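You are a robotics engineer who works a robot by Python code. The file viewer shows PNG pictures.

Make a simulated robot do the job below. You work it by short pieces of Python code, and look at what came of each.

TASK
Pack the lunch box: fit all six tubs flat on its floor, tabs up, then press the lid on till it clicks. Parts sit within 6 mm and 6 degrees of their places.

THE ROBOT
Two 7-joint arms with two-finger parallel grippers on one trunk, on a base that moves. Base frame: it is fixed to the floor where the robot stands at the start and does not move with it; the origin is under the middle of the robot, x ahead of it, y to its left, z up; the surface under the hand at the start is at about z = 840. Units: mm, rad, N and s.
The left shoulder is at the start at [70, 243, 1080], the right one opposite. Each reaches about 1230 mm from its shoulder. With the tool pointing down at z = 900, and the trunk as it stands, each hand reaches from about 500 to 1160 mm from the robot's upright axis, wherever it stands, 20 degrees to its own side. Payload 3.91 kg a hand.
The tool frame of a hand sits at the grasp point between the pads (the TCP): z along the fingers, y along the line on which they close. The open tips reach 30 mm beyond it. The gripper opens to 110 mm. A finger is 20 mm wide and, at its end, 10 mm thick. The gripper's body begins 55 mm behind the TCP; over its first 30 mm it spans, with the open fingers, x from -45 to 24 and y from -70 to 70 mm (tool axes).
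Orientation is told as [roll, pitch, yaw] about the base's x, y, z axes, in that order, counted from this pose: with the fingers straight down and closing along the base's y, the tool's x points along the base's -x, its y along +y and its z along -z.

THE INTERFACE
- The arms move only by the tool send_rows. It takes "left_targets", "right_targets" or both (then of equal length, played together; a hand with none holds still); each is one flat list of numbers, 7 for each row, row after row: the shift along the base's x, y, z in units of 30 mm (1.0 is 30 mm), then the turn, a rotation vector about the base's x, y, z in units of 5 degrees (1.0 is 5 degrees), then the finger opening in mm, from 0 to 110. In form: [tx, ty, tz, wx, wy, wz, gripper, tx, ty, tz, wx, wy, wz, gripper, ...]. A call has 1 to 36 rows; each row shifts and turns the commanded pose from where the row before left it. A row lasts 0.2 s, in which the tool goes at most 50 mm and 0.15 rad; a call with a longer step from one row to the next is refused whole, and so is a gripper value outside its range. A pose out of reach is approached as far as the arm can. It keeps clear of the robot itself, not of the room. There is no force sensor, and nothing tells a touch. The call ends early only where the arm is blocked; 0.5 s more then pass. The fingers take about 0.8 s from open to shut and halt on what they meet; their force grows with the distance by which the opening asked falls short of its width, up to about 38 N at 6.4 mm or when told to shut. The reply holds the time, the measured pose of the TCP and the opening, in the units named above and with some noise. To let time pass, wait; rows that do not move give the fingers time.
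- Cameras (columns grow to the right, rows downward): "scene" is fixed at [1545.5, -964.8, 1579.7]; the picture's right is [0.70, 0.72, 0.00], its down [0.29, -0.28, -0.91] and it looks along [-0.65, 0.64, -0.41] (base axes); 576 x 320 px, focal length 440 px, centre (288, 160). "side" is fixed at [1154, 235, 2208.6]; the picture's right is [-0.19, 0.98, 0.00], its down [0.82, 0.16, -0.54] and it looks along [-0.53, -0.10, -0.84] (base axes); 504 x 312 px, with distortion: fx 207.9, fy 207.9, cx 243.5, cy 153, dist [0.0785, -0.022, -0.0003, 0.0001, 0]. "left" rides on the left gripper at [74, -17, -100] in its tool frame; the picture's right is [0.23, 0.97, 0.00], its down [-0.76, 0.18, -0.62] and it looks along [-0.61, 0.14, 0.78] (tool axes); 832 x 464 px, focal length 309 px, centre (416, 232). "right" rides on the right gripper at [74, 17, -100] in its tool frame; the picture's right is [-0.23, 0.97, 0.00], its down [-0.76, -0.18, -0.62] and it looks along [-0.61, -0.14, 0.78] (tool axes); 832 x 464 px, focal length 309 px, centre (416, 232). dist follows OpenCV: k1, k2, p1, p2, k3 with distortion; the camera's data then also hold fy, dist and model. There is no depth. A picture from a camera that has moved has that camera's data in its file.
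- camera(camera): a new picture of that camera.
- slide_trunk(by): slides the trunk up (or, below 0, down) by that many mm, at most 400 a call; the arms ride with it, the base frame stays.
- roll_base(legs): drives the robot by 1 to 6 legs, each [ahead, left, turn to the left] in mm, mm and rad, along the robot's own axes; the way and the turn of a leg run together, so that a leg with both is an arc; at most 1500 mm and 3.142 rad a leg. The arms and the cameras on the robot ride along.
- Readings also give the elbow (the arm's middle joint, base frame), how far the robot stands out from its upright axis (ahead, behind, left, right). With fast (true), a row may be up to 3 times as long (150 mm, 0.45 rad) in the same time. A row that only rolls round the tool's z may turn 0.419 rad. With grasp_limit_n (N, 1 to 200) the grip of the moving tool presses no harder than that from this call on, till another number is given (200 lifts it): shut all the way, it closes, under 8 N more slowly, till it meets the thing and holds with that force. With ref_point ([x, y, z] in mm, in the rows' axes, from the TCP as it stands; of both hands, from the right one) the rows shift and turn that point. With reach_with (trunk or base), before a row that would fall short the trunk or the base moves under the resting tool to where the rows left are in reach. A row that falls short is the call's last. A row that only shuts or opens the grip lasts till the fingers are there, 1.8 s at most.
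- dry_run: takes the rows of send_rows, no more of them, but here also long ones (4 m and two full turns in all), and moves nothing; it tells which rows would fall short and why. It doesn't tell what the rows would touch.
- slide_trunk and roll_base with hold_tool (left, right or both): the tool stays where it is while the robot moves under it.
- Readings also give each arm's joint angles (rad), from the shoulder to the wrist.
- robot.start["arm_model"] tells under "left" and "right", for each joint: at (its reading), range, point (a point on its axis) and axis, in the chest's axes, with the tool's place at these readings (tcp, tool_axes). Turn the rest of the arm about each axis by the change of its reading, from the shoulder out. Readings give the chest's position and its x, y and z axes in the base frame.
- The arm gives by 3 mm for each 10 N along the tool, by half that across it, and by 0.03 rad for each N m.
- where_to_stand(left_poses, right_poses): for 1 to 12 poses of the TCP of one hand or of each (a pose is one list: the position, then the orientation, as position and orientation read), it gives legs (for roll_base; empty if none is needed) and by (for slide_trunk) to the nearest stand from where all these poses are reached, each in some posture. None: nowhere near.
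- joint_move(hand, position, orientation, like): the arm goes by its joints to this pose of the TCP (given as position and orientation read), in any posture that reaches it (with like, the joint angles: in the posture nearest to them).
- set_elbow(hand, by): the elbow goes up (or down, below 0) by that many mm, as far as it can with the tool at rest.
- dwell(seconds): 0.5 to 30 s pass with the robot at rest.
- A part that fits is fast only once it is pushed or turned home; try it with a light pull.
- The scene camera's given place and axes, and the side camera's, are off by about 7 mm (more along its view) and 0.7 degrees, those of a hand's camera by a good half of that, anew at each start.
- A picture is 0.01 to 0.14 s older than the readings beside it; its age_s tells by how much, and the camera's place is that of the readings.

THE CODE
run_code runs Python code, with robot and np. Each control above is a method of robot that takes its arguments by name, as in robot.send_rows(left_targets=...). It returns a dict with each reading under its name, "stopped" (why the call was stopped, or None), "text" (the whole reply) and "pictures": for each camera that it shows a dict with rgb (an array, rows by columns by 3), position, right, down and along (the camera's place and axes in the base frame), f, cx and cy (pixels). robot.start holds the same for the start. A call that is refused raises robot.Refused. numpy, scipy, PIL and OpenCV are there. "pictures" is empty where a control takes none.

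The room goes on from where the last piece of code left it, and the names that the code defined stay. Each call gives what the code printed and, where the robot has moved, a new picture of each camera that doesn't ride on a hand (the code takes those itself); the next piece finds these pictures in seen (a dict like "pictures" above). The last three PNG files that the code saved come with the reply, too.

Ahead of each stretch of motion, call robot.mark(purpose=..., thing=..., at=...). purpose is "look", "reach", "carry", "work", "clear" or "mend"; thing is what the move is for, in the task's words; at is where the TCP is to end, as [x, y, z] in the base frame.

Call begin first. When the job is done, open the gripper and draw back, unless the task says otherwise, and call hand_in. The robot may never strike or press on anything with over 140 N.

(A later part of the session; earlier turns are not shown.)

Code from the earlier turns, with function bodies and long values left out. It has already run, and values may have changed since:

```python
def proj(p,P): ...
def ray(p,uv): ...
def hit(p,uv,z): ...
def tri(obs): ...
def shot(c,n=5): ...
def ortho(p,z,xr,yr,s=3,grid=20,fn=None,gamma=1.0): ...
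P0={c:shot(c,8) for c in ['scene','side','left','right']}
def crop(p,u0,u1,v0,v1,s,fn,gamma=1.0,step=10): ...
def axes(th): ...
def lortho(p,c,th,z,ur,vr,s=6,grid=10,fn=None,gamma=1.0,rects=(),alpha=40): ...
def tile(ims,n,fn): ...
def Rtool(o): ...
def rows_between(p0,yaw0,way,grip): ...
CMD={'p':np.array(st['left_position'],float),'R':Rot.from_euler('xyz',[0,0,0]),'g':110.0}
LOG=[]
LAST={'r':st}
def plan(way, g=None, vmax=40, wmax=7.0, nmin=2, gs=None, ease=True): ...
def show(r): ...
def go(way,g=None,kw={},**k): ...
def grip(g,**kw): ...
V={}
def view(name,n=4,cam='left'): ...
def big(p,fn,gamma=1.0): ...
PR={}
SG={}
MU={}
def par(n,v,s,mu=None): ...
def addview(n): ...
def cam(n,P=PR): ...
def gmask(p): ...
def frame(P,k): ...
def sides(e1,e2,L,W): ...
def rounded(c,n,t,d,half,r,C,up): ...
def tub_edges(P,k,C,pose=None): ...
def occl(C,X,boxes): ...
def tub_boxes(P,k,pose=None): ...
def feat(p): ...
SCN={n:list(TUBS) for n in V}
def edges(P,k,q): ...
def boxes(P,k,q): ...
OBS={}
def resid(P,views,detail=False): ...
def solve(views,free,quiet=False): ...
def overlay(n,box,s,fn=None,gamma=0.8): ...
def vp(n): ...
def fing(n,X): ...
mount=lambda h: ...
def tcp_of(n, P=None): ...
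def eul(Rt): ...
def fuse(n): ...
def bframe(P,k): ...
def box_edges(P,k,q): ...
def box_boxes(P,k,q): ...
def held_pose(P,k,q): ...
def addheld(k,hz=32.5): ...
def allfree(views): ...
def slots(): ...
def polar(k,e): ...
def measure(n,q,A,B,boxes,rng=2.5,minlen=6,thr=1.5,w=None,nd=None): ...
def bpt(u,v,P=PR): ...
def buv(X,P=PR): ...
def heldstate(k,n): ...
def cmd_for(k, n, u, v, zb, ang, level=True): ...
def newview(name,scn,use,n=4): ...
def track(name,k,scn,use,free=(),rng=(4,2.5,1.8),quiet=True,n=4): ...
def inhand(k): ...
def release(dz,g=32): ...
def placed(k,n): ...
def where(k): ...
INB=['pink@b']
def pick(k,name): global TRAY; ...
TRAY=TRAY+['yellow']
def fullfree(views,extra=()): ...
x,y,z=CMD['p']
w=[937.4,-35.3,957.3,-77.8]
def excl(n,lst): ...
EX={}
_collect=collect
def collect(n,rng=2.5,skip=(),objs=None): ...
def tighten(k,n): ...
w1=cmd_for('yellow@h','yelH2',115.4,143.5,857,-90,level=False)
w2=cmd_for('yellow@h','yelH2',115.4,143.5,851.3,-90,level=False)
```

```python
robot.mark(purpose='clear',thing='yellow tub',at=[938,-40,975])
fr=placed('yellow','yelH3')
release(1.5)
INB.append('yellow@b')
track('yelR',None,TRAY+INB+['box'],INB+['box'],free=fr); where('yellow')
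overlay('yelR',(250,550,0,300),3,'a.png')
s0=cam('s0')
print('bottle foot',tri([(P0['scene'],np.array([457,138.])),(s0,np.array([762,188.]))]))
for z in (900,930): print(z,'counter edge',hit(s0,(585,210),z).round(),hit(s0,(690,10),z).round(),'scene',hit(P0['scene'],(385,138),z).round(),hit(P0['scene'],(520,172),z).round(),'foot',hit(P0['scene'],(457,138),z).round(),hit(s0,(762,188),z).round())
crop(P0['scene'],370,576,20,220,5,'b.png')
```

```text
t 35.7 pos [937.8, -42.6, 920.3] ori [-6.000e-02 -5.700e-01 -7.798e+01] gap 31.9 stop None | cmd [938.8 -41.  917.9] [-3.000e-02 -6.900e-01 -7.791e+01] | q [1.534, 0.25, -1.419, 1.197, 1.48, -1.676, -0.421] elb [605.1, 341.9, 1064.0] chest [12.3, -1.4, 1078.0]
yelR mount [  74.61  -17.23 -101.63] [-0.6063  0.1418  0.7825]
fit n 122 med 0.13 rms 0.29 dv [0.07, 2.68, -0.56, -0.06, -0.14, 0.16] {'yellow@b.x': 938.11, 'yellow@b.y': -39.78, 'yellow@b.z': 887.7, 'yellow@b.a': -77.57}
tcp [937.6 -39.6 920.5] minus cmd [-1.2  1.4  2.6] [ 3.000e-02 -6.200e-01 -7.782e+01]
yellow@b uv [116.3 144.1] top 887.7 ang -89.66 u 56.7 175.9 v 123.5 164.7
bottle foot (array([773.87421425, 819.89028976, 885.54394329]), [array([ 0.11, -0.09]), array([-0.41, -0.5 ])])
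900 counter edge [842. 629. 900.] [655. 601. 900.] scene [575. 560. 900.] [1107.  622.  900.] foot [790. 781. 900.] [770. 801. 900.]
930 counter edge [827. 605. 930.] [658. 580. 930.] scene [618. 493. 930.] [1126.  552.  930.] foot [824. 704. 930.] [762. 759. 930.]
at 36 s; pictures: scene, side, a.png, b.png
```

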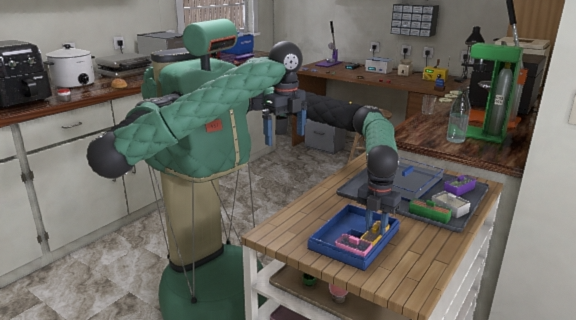

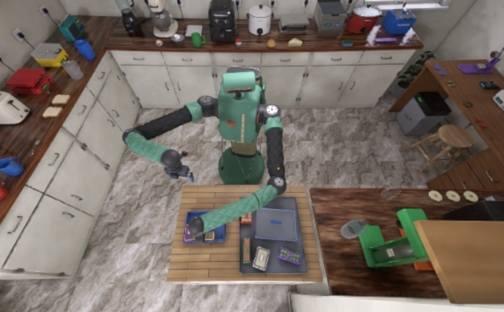

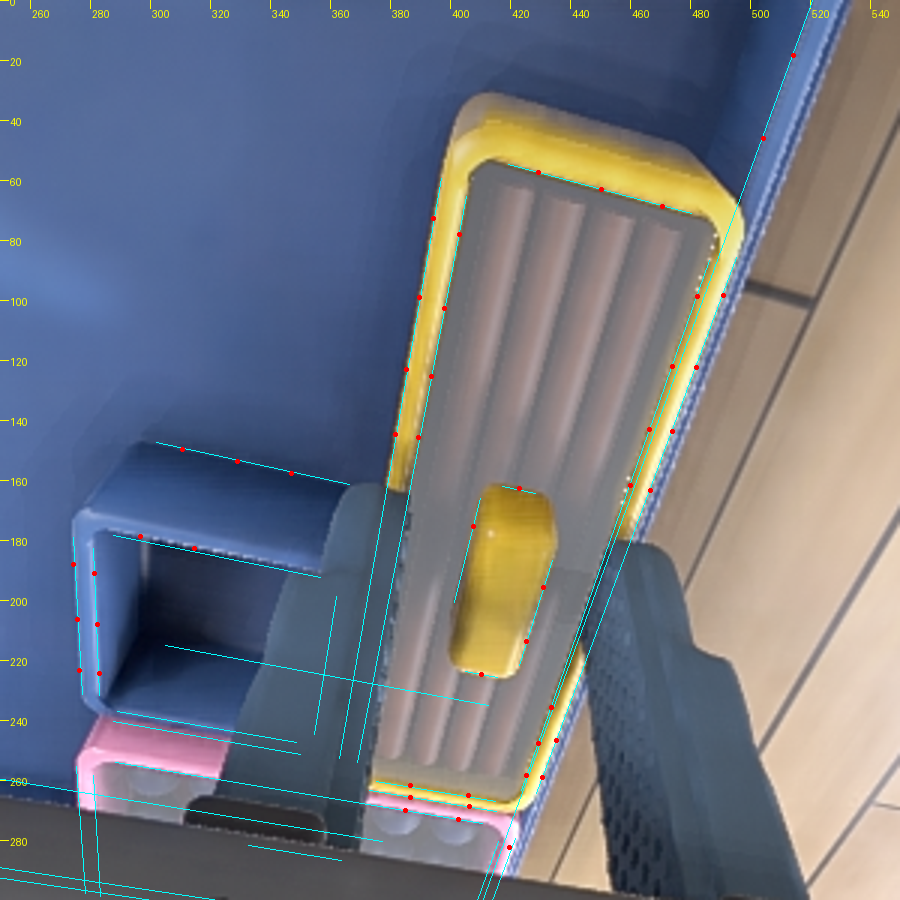

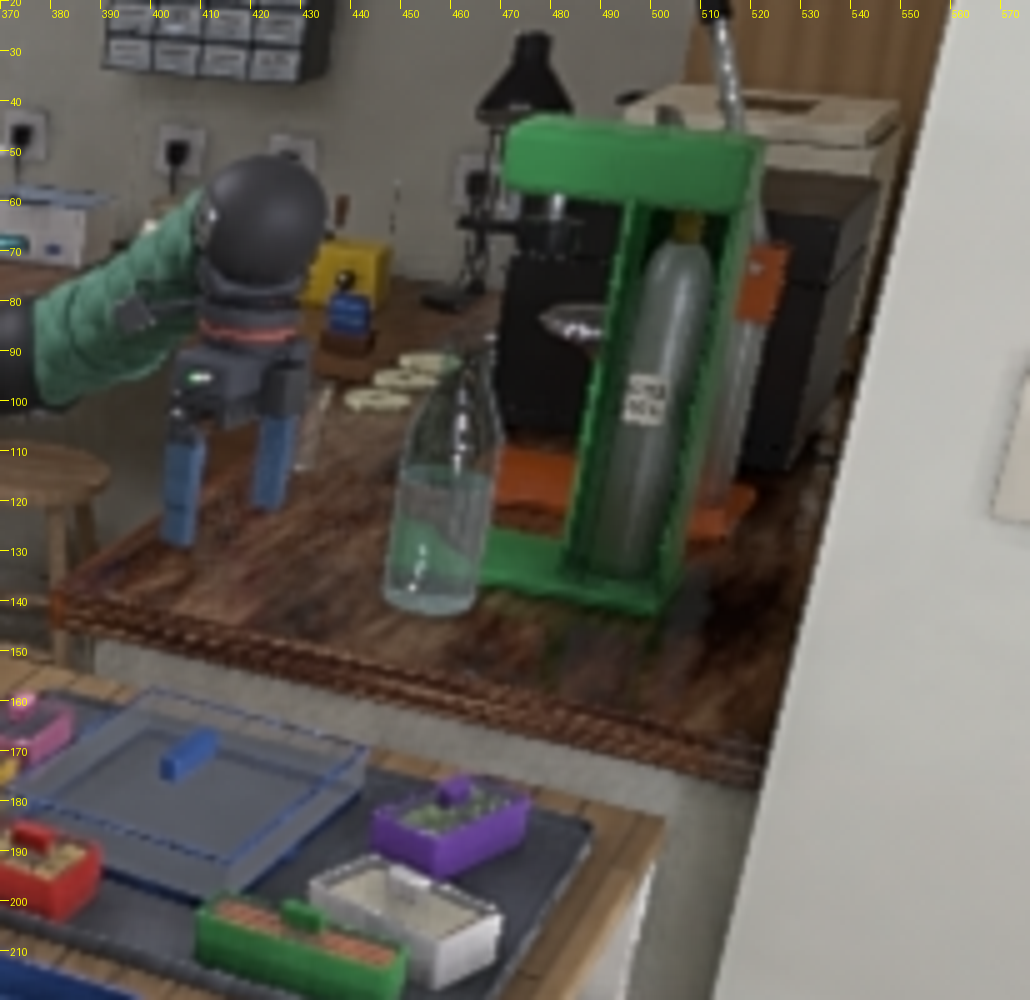

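```python
robot.mark(purpose='reach',thing='purple tub',at=[943.5,468,914])
x,y,z=CMD['p']
r=go([[x,y+2,960,-78.5],[x,y+70,978,-81],[943,430,972,-95],[943.5,467,945,-97],[943.8,468.5,912,-97]],g=32)
for a in 'xyaLW': MU['purple.'+a]=PR['purple.'+a]
track('pur1',None,TRAY,['purple','white'],free=['purple.'+a for a in 'xyaLW'],rng=(6,4,2.5,1.8))
overlay('pur1',(300,600,0,300),4,'b.png')
```

```text
t 40.1 pos [942.3, 466.3, 915.2] ori [ 1.100e-01  6.000e-02 -9.689e+01] gap 31.9 stop None | cmd [943.8 468.5 912. ] [  0.   0. -97.] | q [1.485, 0.841, -1.368, 1.246, 1.466, -1.672, -1.297] elb [458.0, 621.4, 1062.5] chest [11.6, 1.1, 1088.0]
pur1 mount [  73.34  -18.01 -100.16] [-0.6064  0.1424  0.7824]
fit n 33 med 0.11 rms 0.34 dv [0.0, 0.0, -0.18, -0.03, 0.02, -0.0] {'purple.x': 943.75, 'purple.y': 465.33, 'purple.a': 83.12, 'purple.L': 119.54, 'purple.W': 55.28}
tcp [941.7 466.1 915. ] minus cmd [-2.1 -2.4  3. ] [ 6.000e-02  6.000e-02 -9.685e+01]
at 40 s; pictures: scene, side, b.png
```

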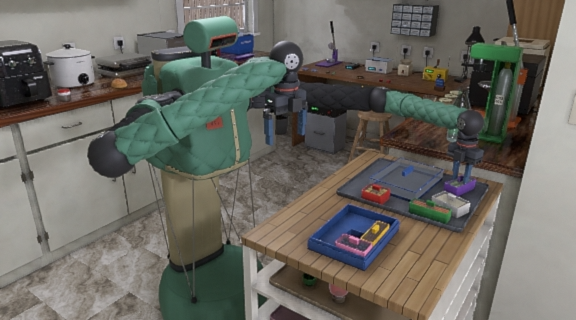

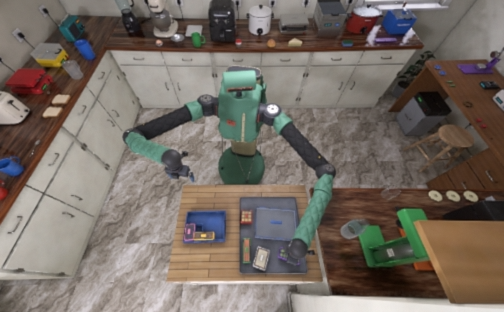

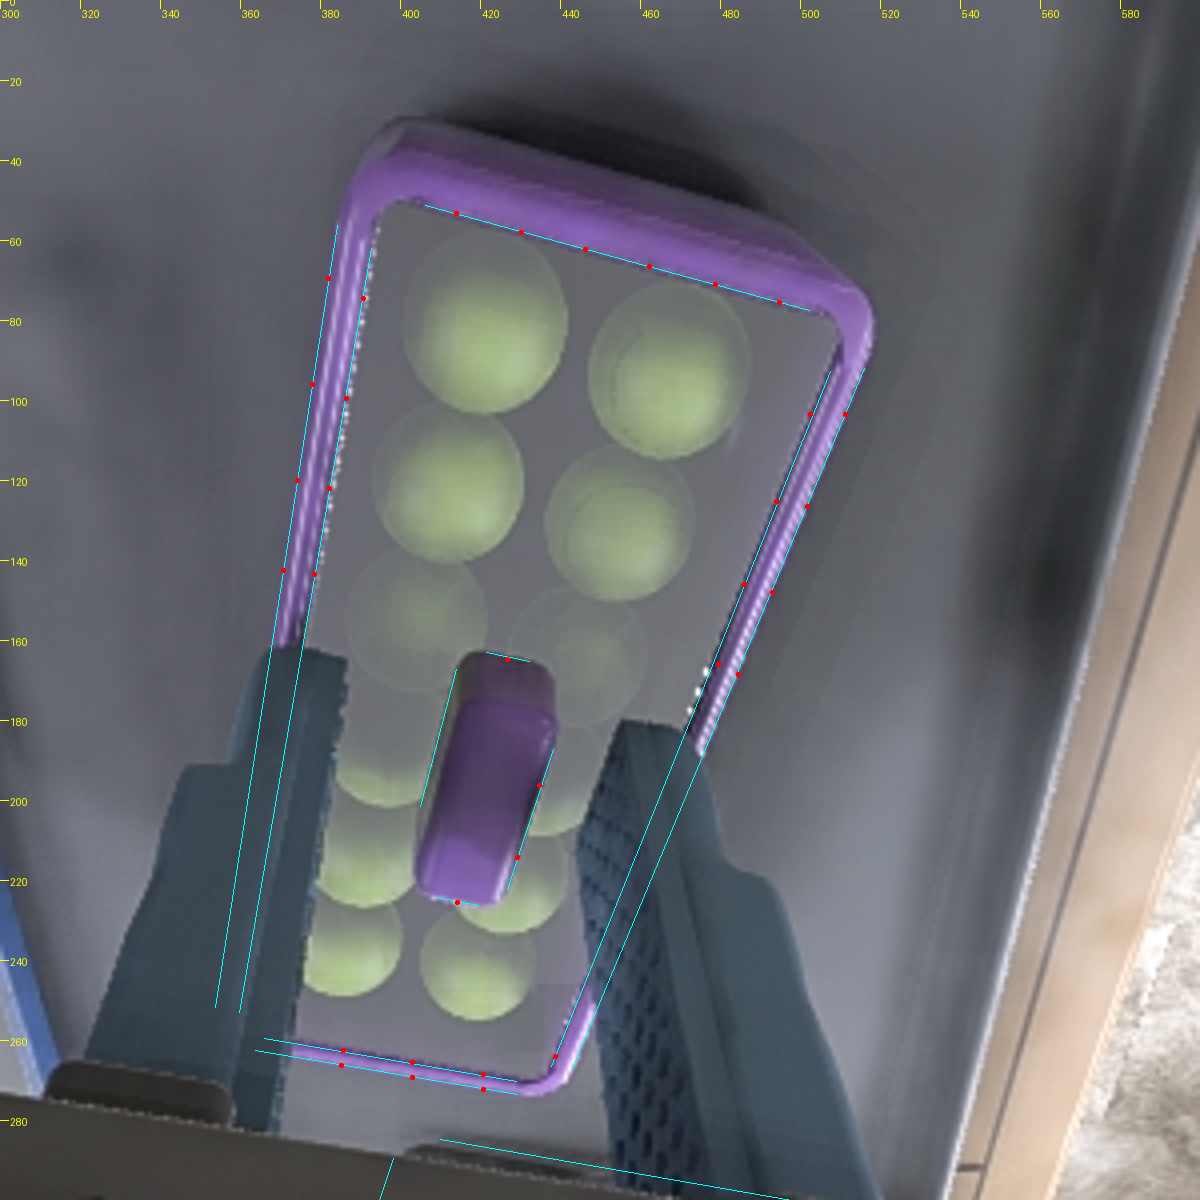

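```python
def pick2(k,name):
    fr=pick(k,name); kh=k+'@h'
    PR[kh+'.rx']=MU[kh+'.rx']=0.0;SG[kh+'.rx']=0.1
    solve([name],fr,quiet=True)
def yaw(): return CMD['R'].as_euler('xyz',degrees=True)[2]
def lift(z=962):
    x,y,_=CMD['p']; r=go([[x,y,z,yaw()]],vmax=20); return r['left_finger_gap']>8
pick2('purple','pur2')
w=cmd_for('purple@h','pur2',204,101,893,0,level=False); print(np.round(w,2))
w[1]-=2.7;w[0]-=0.8;w[2]+=0.5
robot.mark(purpose='carry',thing='purple tub',at=[w[0],w[1],921])
if lift():
    x,y,z=CMD['p']
    r=go([[x-8,y-45,990,-88],[w[0]+5,w[1]+45,988,w[3]-8],w],vmax=35)
    track('purH1','purple@h',TRAY+INB+['purple@h','box'],INB+['purple@h','box'],free=inhand('purple@h')+['yellow@b.x','yellow@b.y'],rng=(6,4,2.5,1.8));where('yellow')
    overlay('purH1',(100,600,0,300),3,'a.png')
```

```text
t 40.9 pos [942.0, 466.3, 915.7] ori [ 1.100e-01  6.000e-02 -9.689e+01] gap 10.9 stop None | cmd [943.8 468.5 912. ] [  0.   0. -97.] | q [1.485, 0.843, -1.367, 1.248, 1.466, -1.672, -1.297] elb [456.8, 619.9, 1063.1] chest [11.6, 1.0, 1088.0]
pur2 mount [  73.44  -18.03 -100.16] [-0.6073  0.1425  0.7817]
{'purple@h.hx': 0.2, 'purple@h.hy': 0.43, 'purple@h.hz': 33.93, 'purple@h.rx': 0.04, 'purple@h.ry': -0.46, 'purple@h.rz': 0.03}
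purple@h pur2 bottom centre uv [610.08 253.81] z 847.0 top z 881.8 ang -108.99 lean(u,v) deg [0.41 0.05] u 544.6 675.6 v 208.2 299.4
[880.05  38.82 958.01  11.99   0.     0.  ]
t 42.1 pos [944.1, 466.3, 965.0] ori [ 1.100e-01  6.000e-02 -9.689e+01] gap 10.9 stop None | cmd [943.8 468.5 962. ] [  0.   0. -97.] | q [1.543, 0.831, -1.347, 1.23, 1.478, -1.744, -1.302] elb [460.7, 617.6, 1077.0] chest [11.5, 1.5, 1079.0]
t 46.8 pos [876.8, 35.4, 959.4] ori [ 0.06 -0.06 11.92] gap 10.9 stop None | cmd [879.2  36.1 958.5] [ 0.    0.   11.99] | q [1.527, 0.429, -1.347, 1.463, 1.497, -1.763, 1.229] elb [576.1, 437.8, 1066.1] chest [12.4, -1.3, 1075.3]
purH1 mount [ 74.5  -16.35 -99.99] [-0.6086  0.1399  0.7811]
fit n 122 med 0.33 rms 0.56 dv [-0.91, -0.26, 0.39, -0.08, -0.12, 0.19] {'purple@h.hx': 0.01, 'purple@h.hy': 0.36, 'purple@h.hz': 34.18, 'purple@h.rx': 0.02, 'purple@h.ry': -0.54, 'purple@h.rz': 0.06, 'yellow@b.x': 937.22, 'yellow@b.y': -40.1}
tcp [875.7  35.2 959.8] minus cmd [-3.6 -0.9  1.3] [-0.11 -0.19 12.06]
purple@h purH1 bottom centre uv [202.96  99.33] z 890.8 top z 925.6 ang -0.09 lean(u,v) deg [ 0.13 -0.73] u 175.2 230.7 v 39.5 159.1
yellow@b uv [116.2 143.2] top 887.7 ang -89.66 u 56.5 175.8 v 122.6 163.8
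at 47 s; pictures: scene, side, a.png
```

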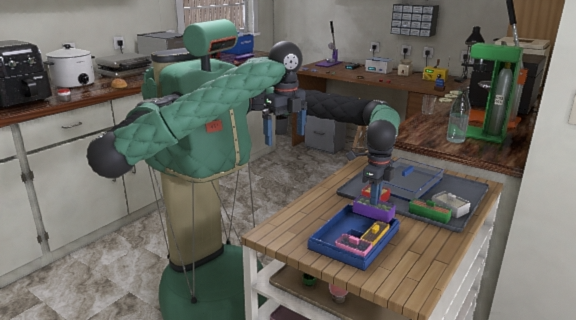

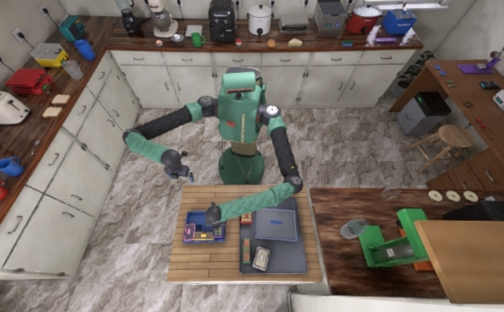

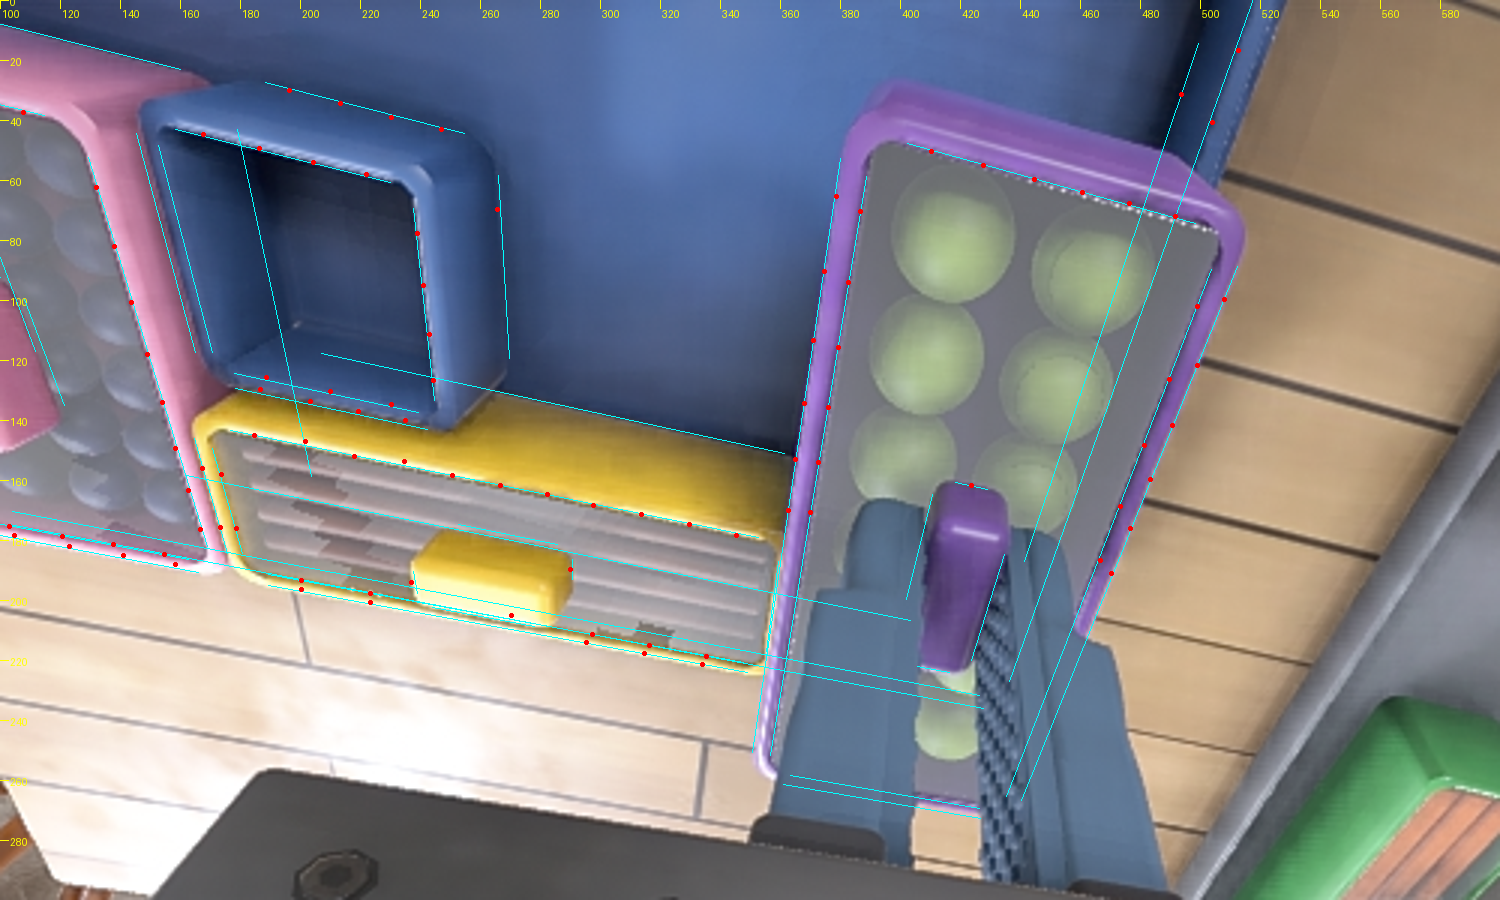

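```python
def refit(n,free,rng=(2.5,1.8)):
    for a in 'xyz': SG[n+'.p'+a]=2.0; SG[n+'.r'+a]=0.15
    for g in rng:
        collect(n,g); solve([n],vp(n)+list(free),quiet=True)
    r=resid(PR,[n])*0.4
    print('fit n',len(r),'med',np.median(abs(r)).round(2),'rms',r.std().round(2),'dv',[float(round(PR[j],2)) for j in vp(n)],{j:round(float(PR[j]),2) for j in free})
def inb(lst=None):
    fr=[k+'.'+a for k in (lst or INB) for a in 'xya']
    for j in fr: MU[j]=PR[j];SG[j]=1.0 if j[-1]!='a' else 0.6
    return fr
refit('purH1',inhand('purple@h')+inb());where('pink');where('yellow');heldstate('purple@h','purH1')
for d in resid(PR,['purH1'],True): print(d[1:])
overlay('purH1',(330,540,0,280),5,'a.png');crop(V['purH1'],470,540,0,70,12,'b.png',0.6)
```

```text
fit n 122 med 0.18 rms 0.46 dv [-0.99, -0.26, 1.04, -0.15, -0.11, 0.27] {'purple@h.hx': 0.08, 'purple@h.hy': 0.36, 'purple@h.hz': 34.22, 'purple@h.rx': 0.03, 'purple@h.ry': -0.56, 'purple@h.rz': 0.07, 'pink@b.x': 932.16, 'pink@b.y': -131.34, 'pink@b.a': 12.35, 'yellow@b.x': 937.54, 'yellow@b.y': -40.53, 'yellow@b.a': -78.07}
pink@b uv [ 28.  119.1] top 887.5 ang 0.26 u 0.3 55.8 v 73.7 164.5
yellow@b uv [115.7 143.4] top 887.7 ang -90.16 u 56.1 175.3 v 123.0 163.8
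purple@h purH1 bottom centre uv [202.9   99.17] z 891.4 top z 926.2 ang -0.02 lean(u,v) deg [ 0.2  -0.73] u 175.2 230.6 v 39.4 158.9
('pink@b', 'in0', [0.2, 0.4, -0.2, -0.1])
('pink@b', 'out0', [-0.6, -0.6, -0.7, -0.9])
('pink@b', 'in1', [0.1, 0.1, 0.1, 0.0, -0.0, -0.1])
('pink@b', 'in2', [0.1, 0.0, 0.0, -0.0, -0.0, -0.0, -0.0, -0.1])
('pink@b', 'in3', [-0.6, -0.4, -0.2, 0.0, -0.1])
('pink@b', 'out3', [0.1, 0.4, 0.2, 0.2, 0.2, 0.1, 0.2, 0.2, 0.2, 0.1])
('pink@b', 'tab0', [1.0])
('pink@b', 'tbb1', [0.4])
('pink@b', 'tab3', [-0.4, -0.3])
('yellow@b', 'in0', [-0.3, -0.4])
('yellow@b', 'out0', [0.2, -0.1])
('yellow@b', 'in2', [-0.2, -0.1, -0.2, -0.7, -0.8])
('yellow@b', 'out2', [0.1, 0.3, 0.2, -0.1, -0.2])
('yellow@b', 'in3', [-0.1, 0.2, -0.1, -0.2, -0.1, -0.3, -0.5, 0.8, 0.7, 0.5, 0.3])
('yellow@b', 'tab0', [1.0])
('yellow@b', 'tbb1', [0.2])
('yellow@b', 'tab2', [1.9])
('purple@h', 'in1', [0.3, 0.3, 0.1, -0.0, -0.4, -0.3])
('purple@h', 'in2', [-0.0, -0.3, -0.3, -0.3, -0.7])
('purple@h', 'out2', [0.1, 0.1, 0.2, 0.2, 0.3, 0.4])
('purple@h', 'in3', [0.0, 0.0, -0.1, 0.0, 0.1, 0.0])
('purple@h', 'out3', [-0.4, -0.1, 0.0, 0.1, 0.3, 0.1])
('purple@h', 'tbb1', [-0.1])
('box', 'in2', [-1.0, -1.3])
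('box', 'flo2', [-0.1])
('box', 'pin0', [-0.1, -0.1, -0.3])
('box', 'pout0', [-0.6, -0.4, -0.5, -0.8])
('box', 'pin1', [0.1, 0.1, -0.0, -0.2])
('box', 'pbot1', [1.0, 0.9, 1.1, 0.9])
('box', 'pin2', [0.3, 0.1, 0.1, 0.1])
('box', 'pbot2', [1.6])
at 47 s; pictures: a.png, b.png
```

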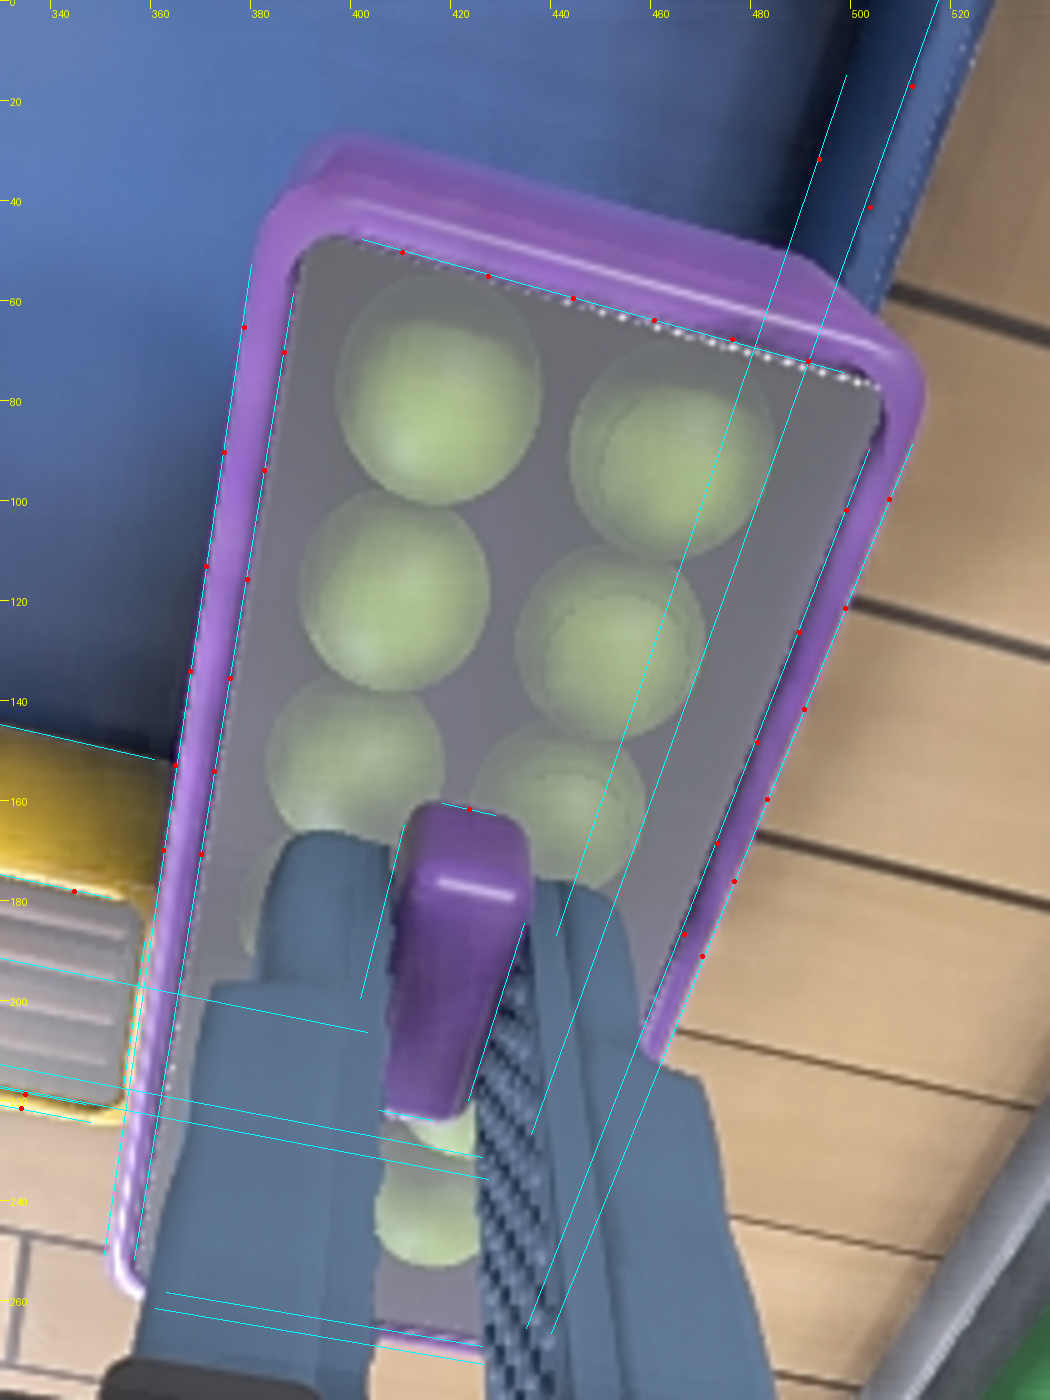

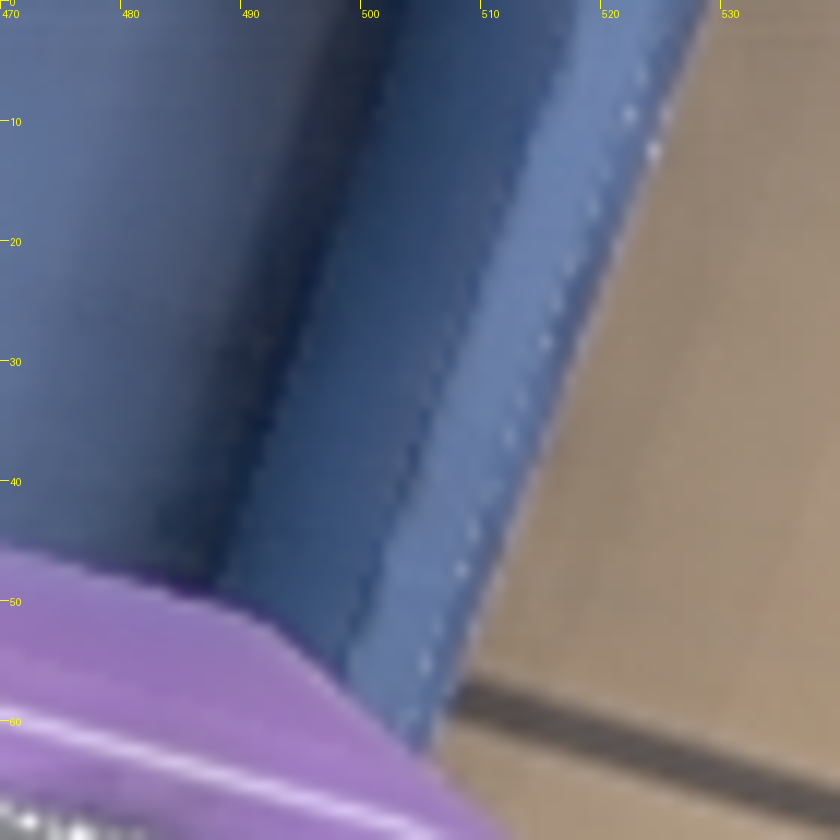

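```python
w1=cmd_for('purple@h','purH1',204.1,100.3,890,0,level=False)
w2=cmd_for('purple@h','purH1',204.1,100.5,872,0,level=False);print(np.round(w1,2),np.round(w2,2))
def descend(w1,w2,first=2,step=5.0):
    # first rows settle the side shift, then straight down
    rows,p,R,g=plan([w1],None,vmax=50,nmin=first,ease=False); CMD.update(p=p,R=R)
    rows2,p,R,g=plan([w2],None,vmax=step); r=robot.send_rows(left_targets=rows+rows2)
    CMD.update(p=p,R=R); LAST['r']=r; LOG.append(r); show(r); return r
r=descend(w1,w2,first=1)
track('purH2','purple@h',TRAY+INB+['purple@h','box'],INB+['purple@h','box'],free=inhand('purple@h'),rng=(5,3,1.8))
overlay('purH2',(100,600,0,300),3,'a.png')
```

```text
purple@h purH1 bottom centre uv [202.9   99.17] z 891.4 top z 926.2 ang -0.02 lean(u,v) deg [ 0.2  -0.73] u 175.2 230.6 v 39.4 158.9
purple@h purH1 bottom centre uv [202.9   99.17] z 891.4 top z 926.2 ang -0.02 lean(u,v) deg [ 0.2  -0.73] u 175.2 230.6 v 39.4 158.9
[880.1   37.53 957.12  12.     0.     0.  ] [880.3   37.57 939.12  12.     0.     0.  ]
t 48.2 pos [879.0, 36.4, 942.6] ori [ 0.06 -0.06 11.92] gap 10.9 stop None | cmd [880.3  37.6 939.1] [ 0.  0. 12.] | q [1.508, 0.433, -1.353, 1.463, 1.482, -1.749, 1.222] elb [578.0, 436.7, 1053.8] chest [12.4, -1.3, 1075.3]
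purH2 mount [ 73.01 -15.54 -99.69] [-0.6078  0.1421  0.7813]
fit n 112 med 0.24 rms 0.53 dv [-1.31, 0.1, -0.39, -0.23, -0.09, 0.2] {'purple@h.hx': 0.13, 'purple@h.hy': 0.13, 'purple@h.hz': 34.24, 'purple@h.rx': 0.04, 'purple@h.ry': -0.56, 'purple@h.rz': 0.04}
tcp [878.1  37.3 942.1] minus cmd [-2.2 -0.3  3. ] [-0.19 -0.11 12.09]
purple@h purH2 bottom centre uv [204.13 101.88] z 873.0 top z 907.8 ang -0.03 lean(u,v) deg [ 0.23 -0.67] u 176.4 231.8 v 42.1 161.7
at 48 s; pictures: scene, side, a.png
```

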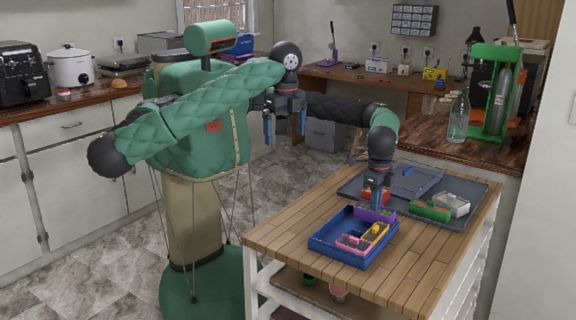

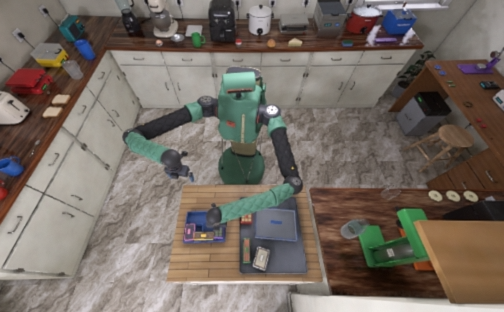

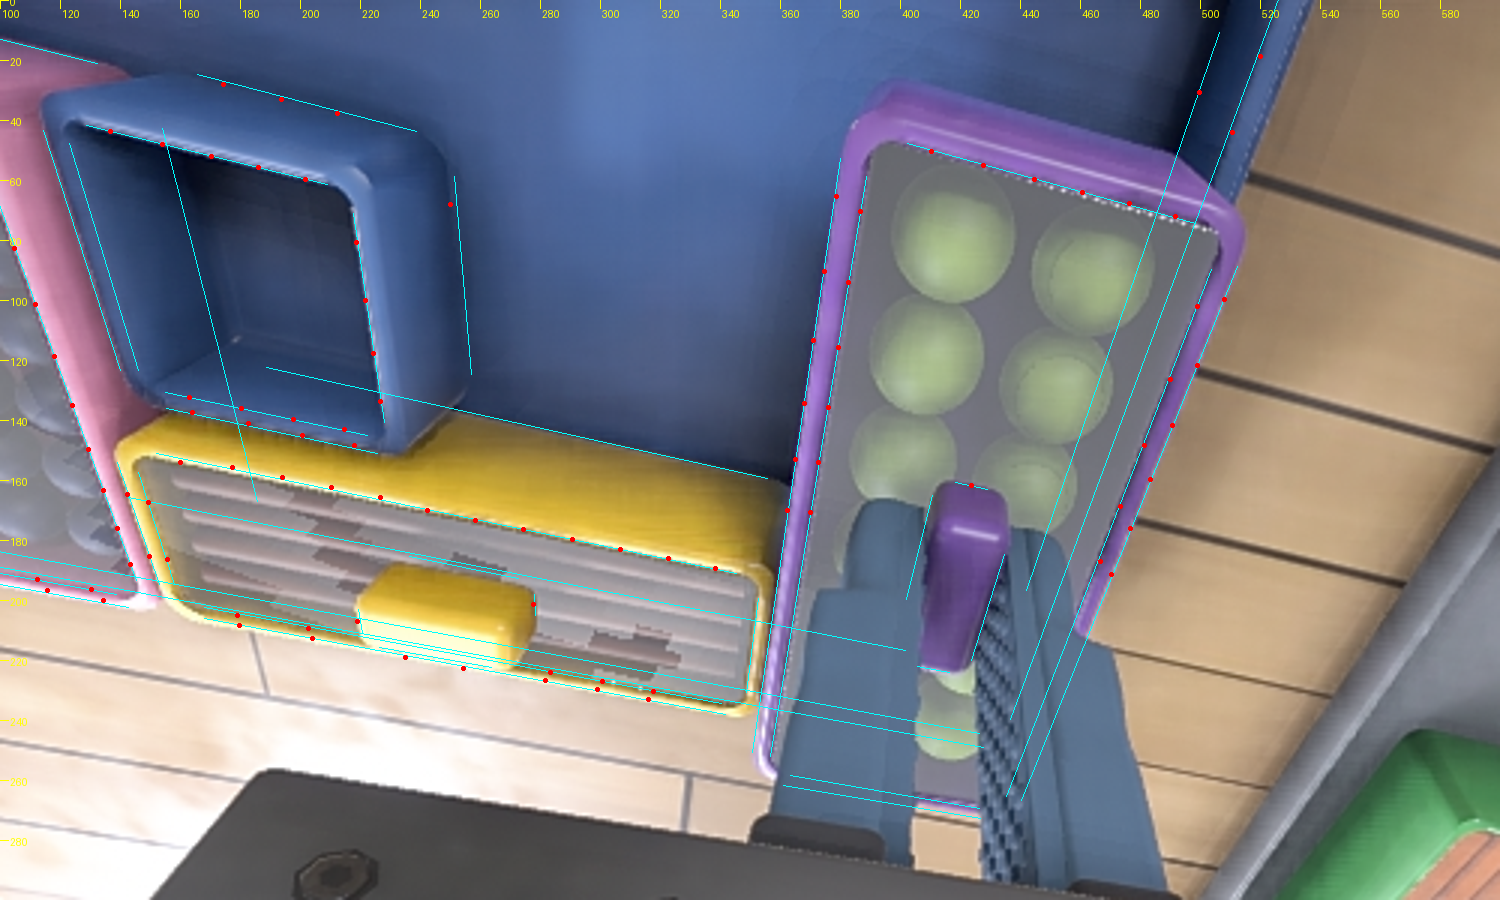

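```python
w1=cmd_for('purple@h','purH2',204.6,104.3,858,0,level=False)
w2=cmd_for('purple@h','purH2',204.7,104.4,851.3,0,level=False)
r=go([w1,w2],vmax=9)
track('purH3','purple@h',TRAY+INB+['purple@h','box'],INB+['purple@h','box'],free=inhand('purple@h'),rng=(5,3,1.8))
overlay('purH3',(100,600,0,300),3,'a.png')
```

```text
purple@h purH2 bottom centre uv [204.13 101.88] z 873.0 top z 907.8 ang -0.03 lean(u,v) deg [ 0.23 -0.67] u 176.4 231.8 v 42.1 161.7
purple@h purH2 bottom centre uv [204.13 101.88] z 873.0 top z 907.8 ang -0.03 lean(u,v) deg [ 0.23 -0.67] u 176.4 231.8 v 42.1 161.7
t 49.3 pos [880.4, 37.0, 920.4] ori [ 0.17  0.06 11.92] gap 10.9 stop None | cmd [882.6  38.7 917.4] [ 0.    0.   12.04] | q [1.487, 0.431, -1.36, 1.459, 1.464, -1.731, 1.218] elb [573.8, 436.5, 1040.2] chest [12.4, -1.3, 1075.3]
purH3 mount [  72.88  -18.16 -101.28] [-0.608   0.1394  0.7815]
fit n 109 med 0.29 rms 0.53 dv [-1.44, -0.07, -0.24, -0.2, -0.19, 0.19] {'purple@h.hx': -0.1, 'purple@h.hy': 0.12, 'purple@h.hz': 34.35, 'purple@h.rx': 0.06, 'purple@h.ry': -0.57, 'purple@h.rz': 0.04}
tcp [879.7  36.3 920.8] minus cmd [-2.9 -2.4  3.4] [-0.14 -0.1  12.06]
purple@h purH3 bottom centre uv [202.82 103.51] z 851.6 top z 886.4 ang -0.07 lean(u,v) deg [ 0.2  -0.68] u 175.1 230.5 v 43.7 163.3
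at 49 s; pictures: scene, side, a.png
```

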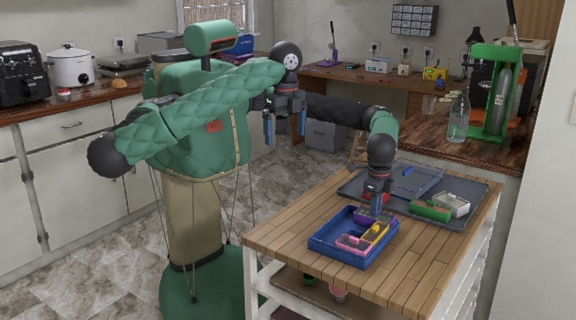

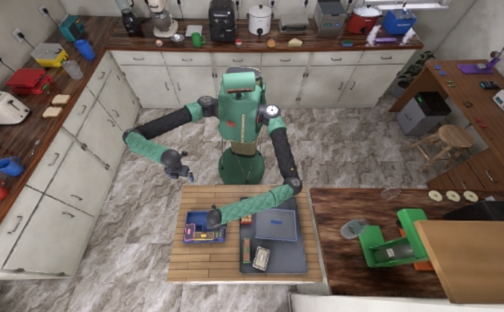

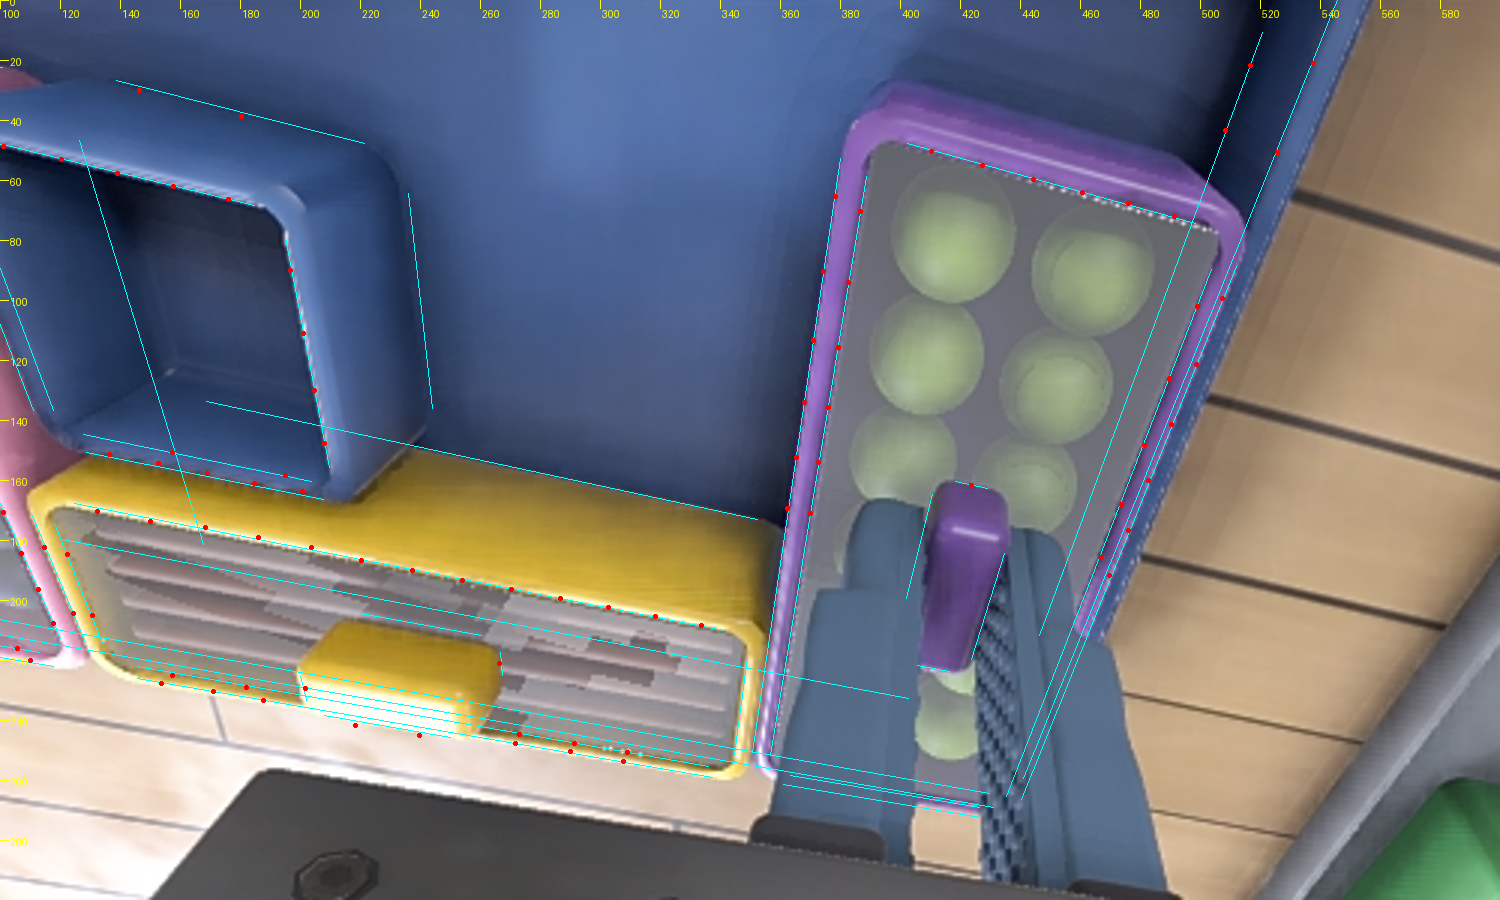

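```python
w=cmd_for('purple@h','purH3',204.9,104.7,851.6,0,level=False)
r=go([w],nmin=2)
track('purH4','purple@h',TRAY+INB+['purple@h','box'],INB+['purple@h','box'],free=inhand('purple@h'),rng=(5,3,1.8))
overlay('purH4',(100,600,0,300),3,'a.png')
```

```text
purple@h purH3 bottom centre uv [202.82 103.51] z 851.6 top z 886.4 ang -0.07 lean(u,v) deg [ 0.2  -0.68] u 175.1 230.5 v 43.7 163.3
t 50.0 pos [882.5, 40.1, 919.8] ori [ 0.06  0.06 11.92] gap 10.9 stop None | cmd [883.4  40.9 917.4] [ 0.   0.  12.1] | q [1.485, 0.435, -1.358, 1.457, 1.464, -1.73, 1.213] elb [574.9, 437.7, 1042.0] chest [12.0, -1.5, 1075.3]
purH4 mount [  75.69  -17.16 -100.94] [-0.6084  0.1409  0.781 ]
fit n 110 med 0.25 rms 0.63 dv [-0.91, -0.92, 0.53, -0.2, -0.14, 0.12] {'purple@h.hx': 0.06, 'purple@h.hy': 0.2, 'purple@h.hz': 33.61, 'purple@h.rx': 0.05, 'purple@h.ry': -0.94, 'purple@h.rz': -0.18}
tcp [880.9  38.8 920.8] minus cmd [-2.5 -2.1  3.4] [-0.25 -0.08 12.07]
purple@h purH4 bottom centre uv [205.03 105.2 ] z 852.4 top z 887.2 ang 0.17 lean(u,v) deg [ 0.3  -1.02] u 177.2 232.8 v 45.4 165.0
at 50 s; pictures: scene, side, a.png
```

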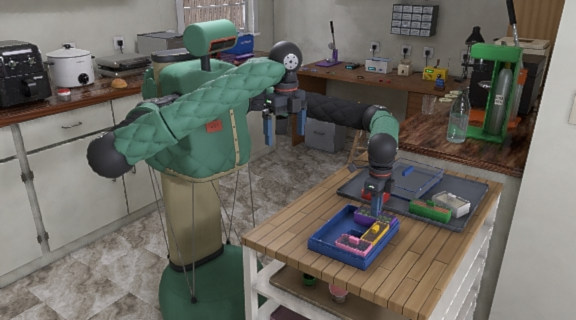

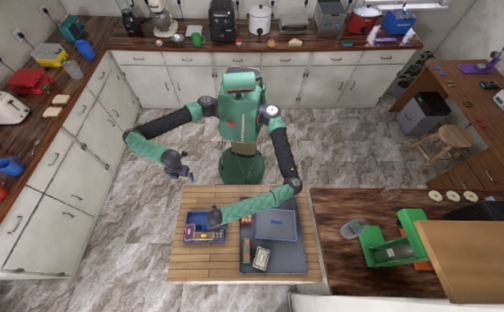

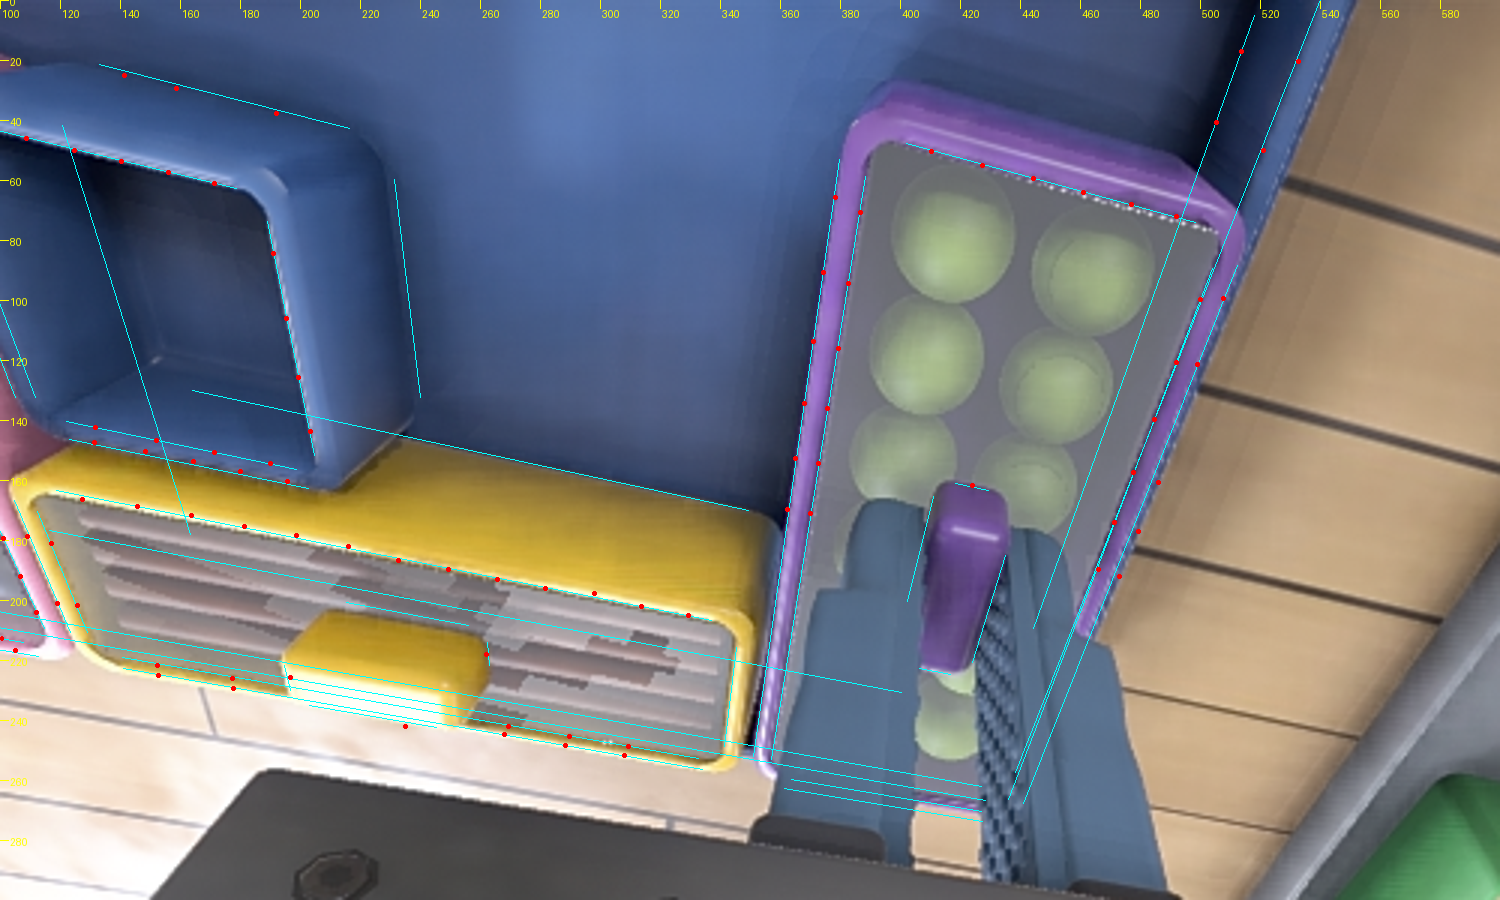

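```python
robot.mark(purpose='clear',thing='purple tub',at=[882,40,975])
fr=placed('purple','purH4')
release(0.5)
INB.append('purple@b')
track('purR',None,TRAY+INB+['box'],INB+['box'],free=fr); where('purple')
robot.mark(purpose='reach',thing='white tub',at=[988,312,914])
x,y,z=CMD['p']
r=go([[x+1,y+2,958,11.5],[x+25,y+60,972,8],[978,285,966,-6],[989.5,313.3,942,-7.8],[990,313.8,911.5,-7.8]],g=32)
for a in 'xyaLW': MU['white.'+a]=PR['white.'+a]
track('whi1',None,TRAY,['white'],free=['white.'+a for a in 'xyaLW'],rng=(6,4,2.5,1.8))
overlay('whi1',(280,600,0,300),4,'b.png',gamma=1.3)
```

```text
t 51.0 pos [882.5, 39.6, 919.3] ori [ 0.17  0.06 11.92] gap 32.6 stop None | cmd [883.4  40.9 917.9] [ 0.   0.  12.1] | q [1.485, 0.435, -1.358, 1.457, 1.464, -1.731, 1.213] elb [575.5, 438.4, 1041.1] chest [12.3, -1.3, 1075.3]
purR mount [  74.08  -16.58 -100.98] [-0.6071  0.1424  0.7818]
fit n 109 med 0.19 rms 0.54 dv [-1.18, 0.04, 0.91, -0.23, -0.1, 0.2] {'purple@b.x': 880.94, 'purple@b.y': 38.74, 'purple@b.z': 886.44, 'purple@b.a': 12.43}
tcp [881.2  39.8 920.7] minus cmd [-2.1 -1.1  2.7] [-1.200e-01  1.000e-02  1.216e+01]
purple@b uv [205.1 104.6] top 886.4 ang 0.34 u 177.1 233.1 v 44.7 164.6
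t 54.4 pos [988.7, 312.8, 915.3] ori [ 0.23 -0.06 -7.68] gap 32.6 stop None | cmd [990.  313.8 911.5] [ 0.   0.  -7.8] | q [1.52, 0.627, -1.389, 1.164, 1.464, -1.686, 0.393] elb [529.5, 530.0, 1060.4] chest [12.1, -0.2, 1075.1]
whi1 mount [  72.84  -16.19 -101.24] [-0.6068  0.1396  0.7825]
fit n 44 med 0.28 rms 0.47 dv [-0.0, -0.0, 0.38, -0.06, -0.13, -0.0] {'white.x': 990.54, 'white.y': 312.69, 'white.a': -7.85, 'white.L': 104.74, 'white.W': 71.79}
tcp [989.3 312.9 916.2] minus cmd [-0.7 -0.9  4.7] [ 0.11 -0.16 -7.72]
at 54 s; pictures: scene, side, b.png
```

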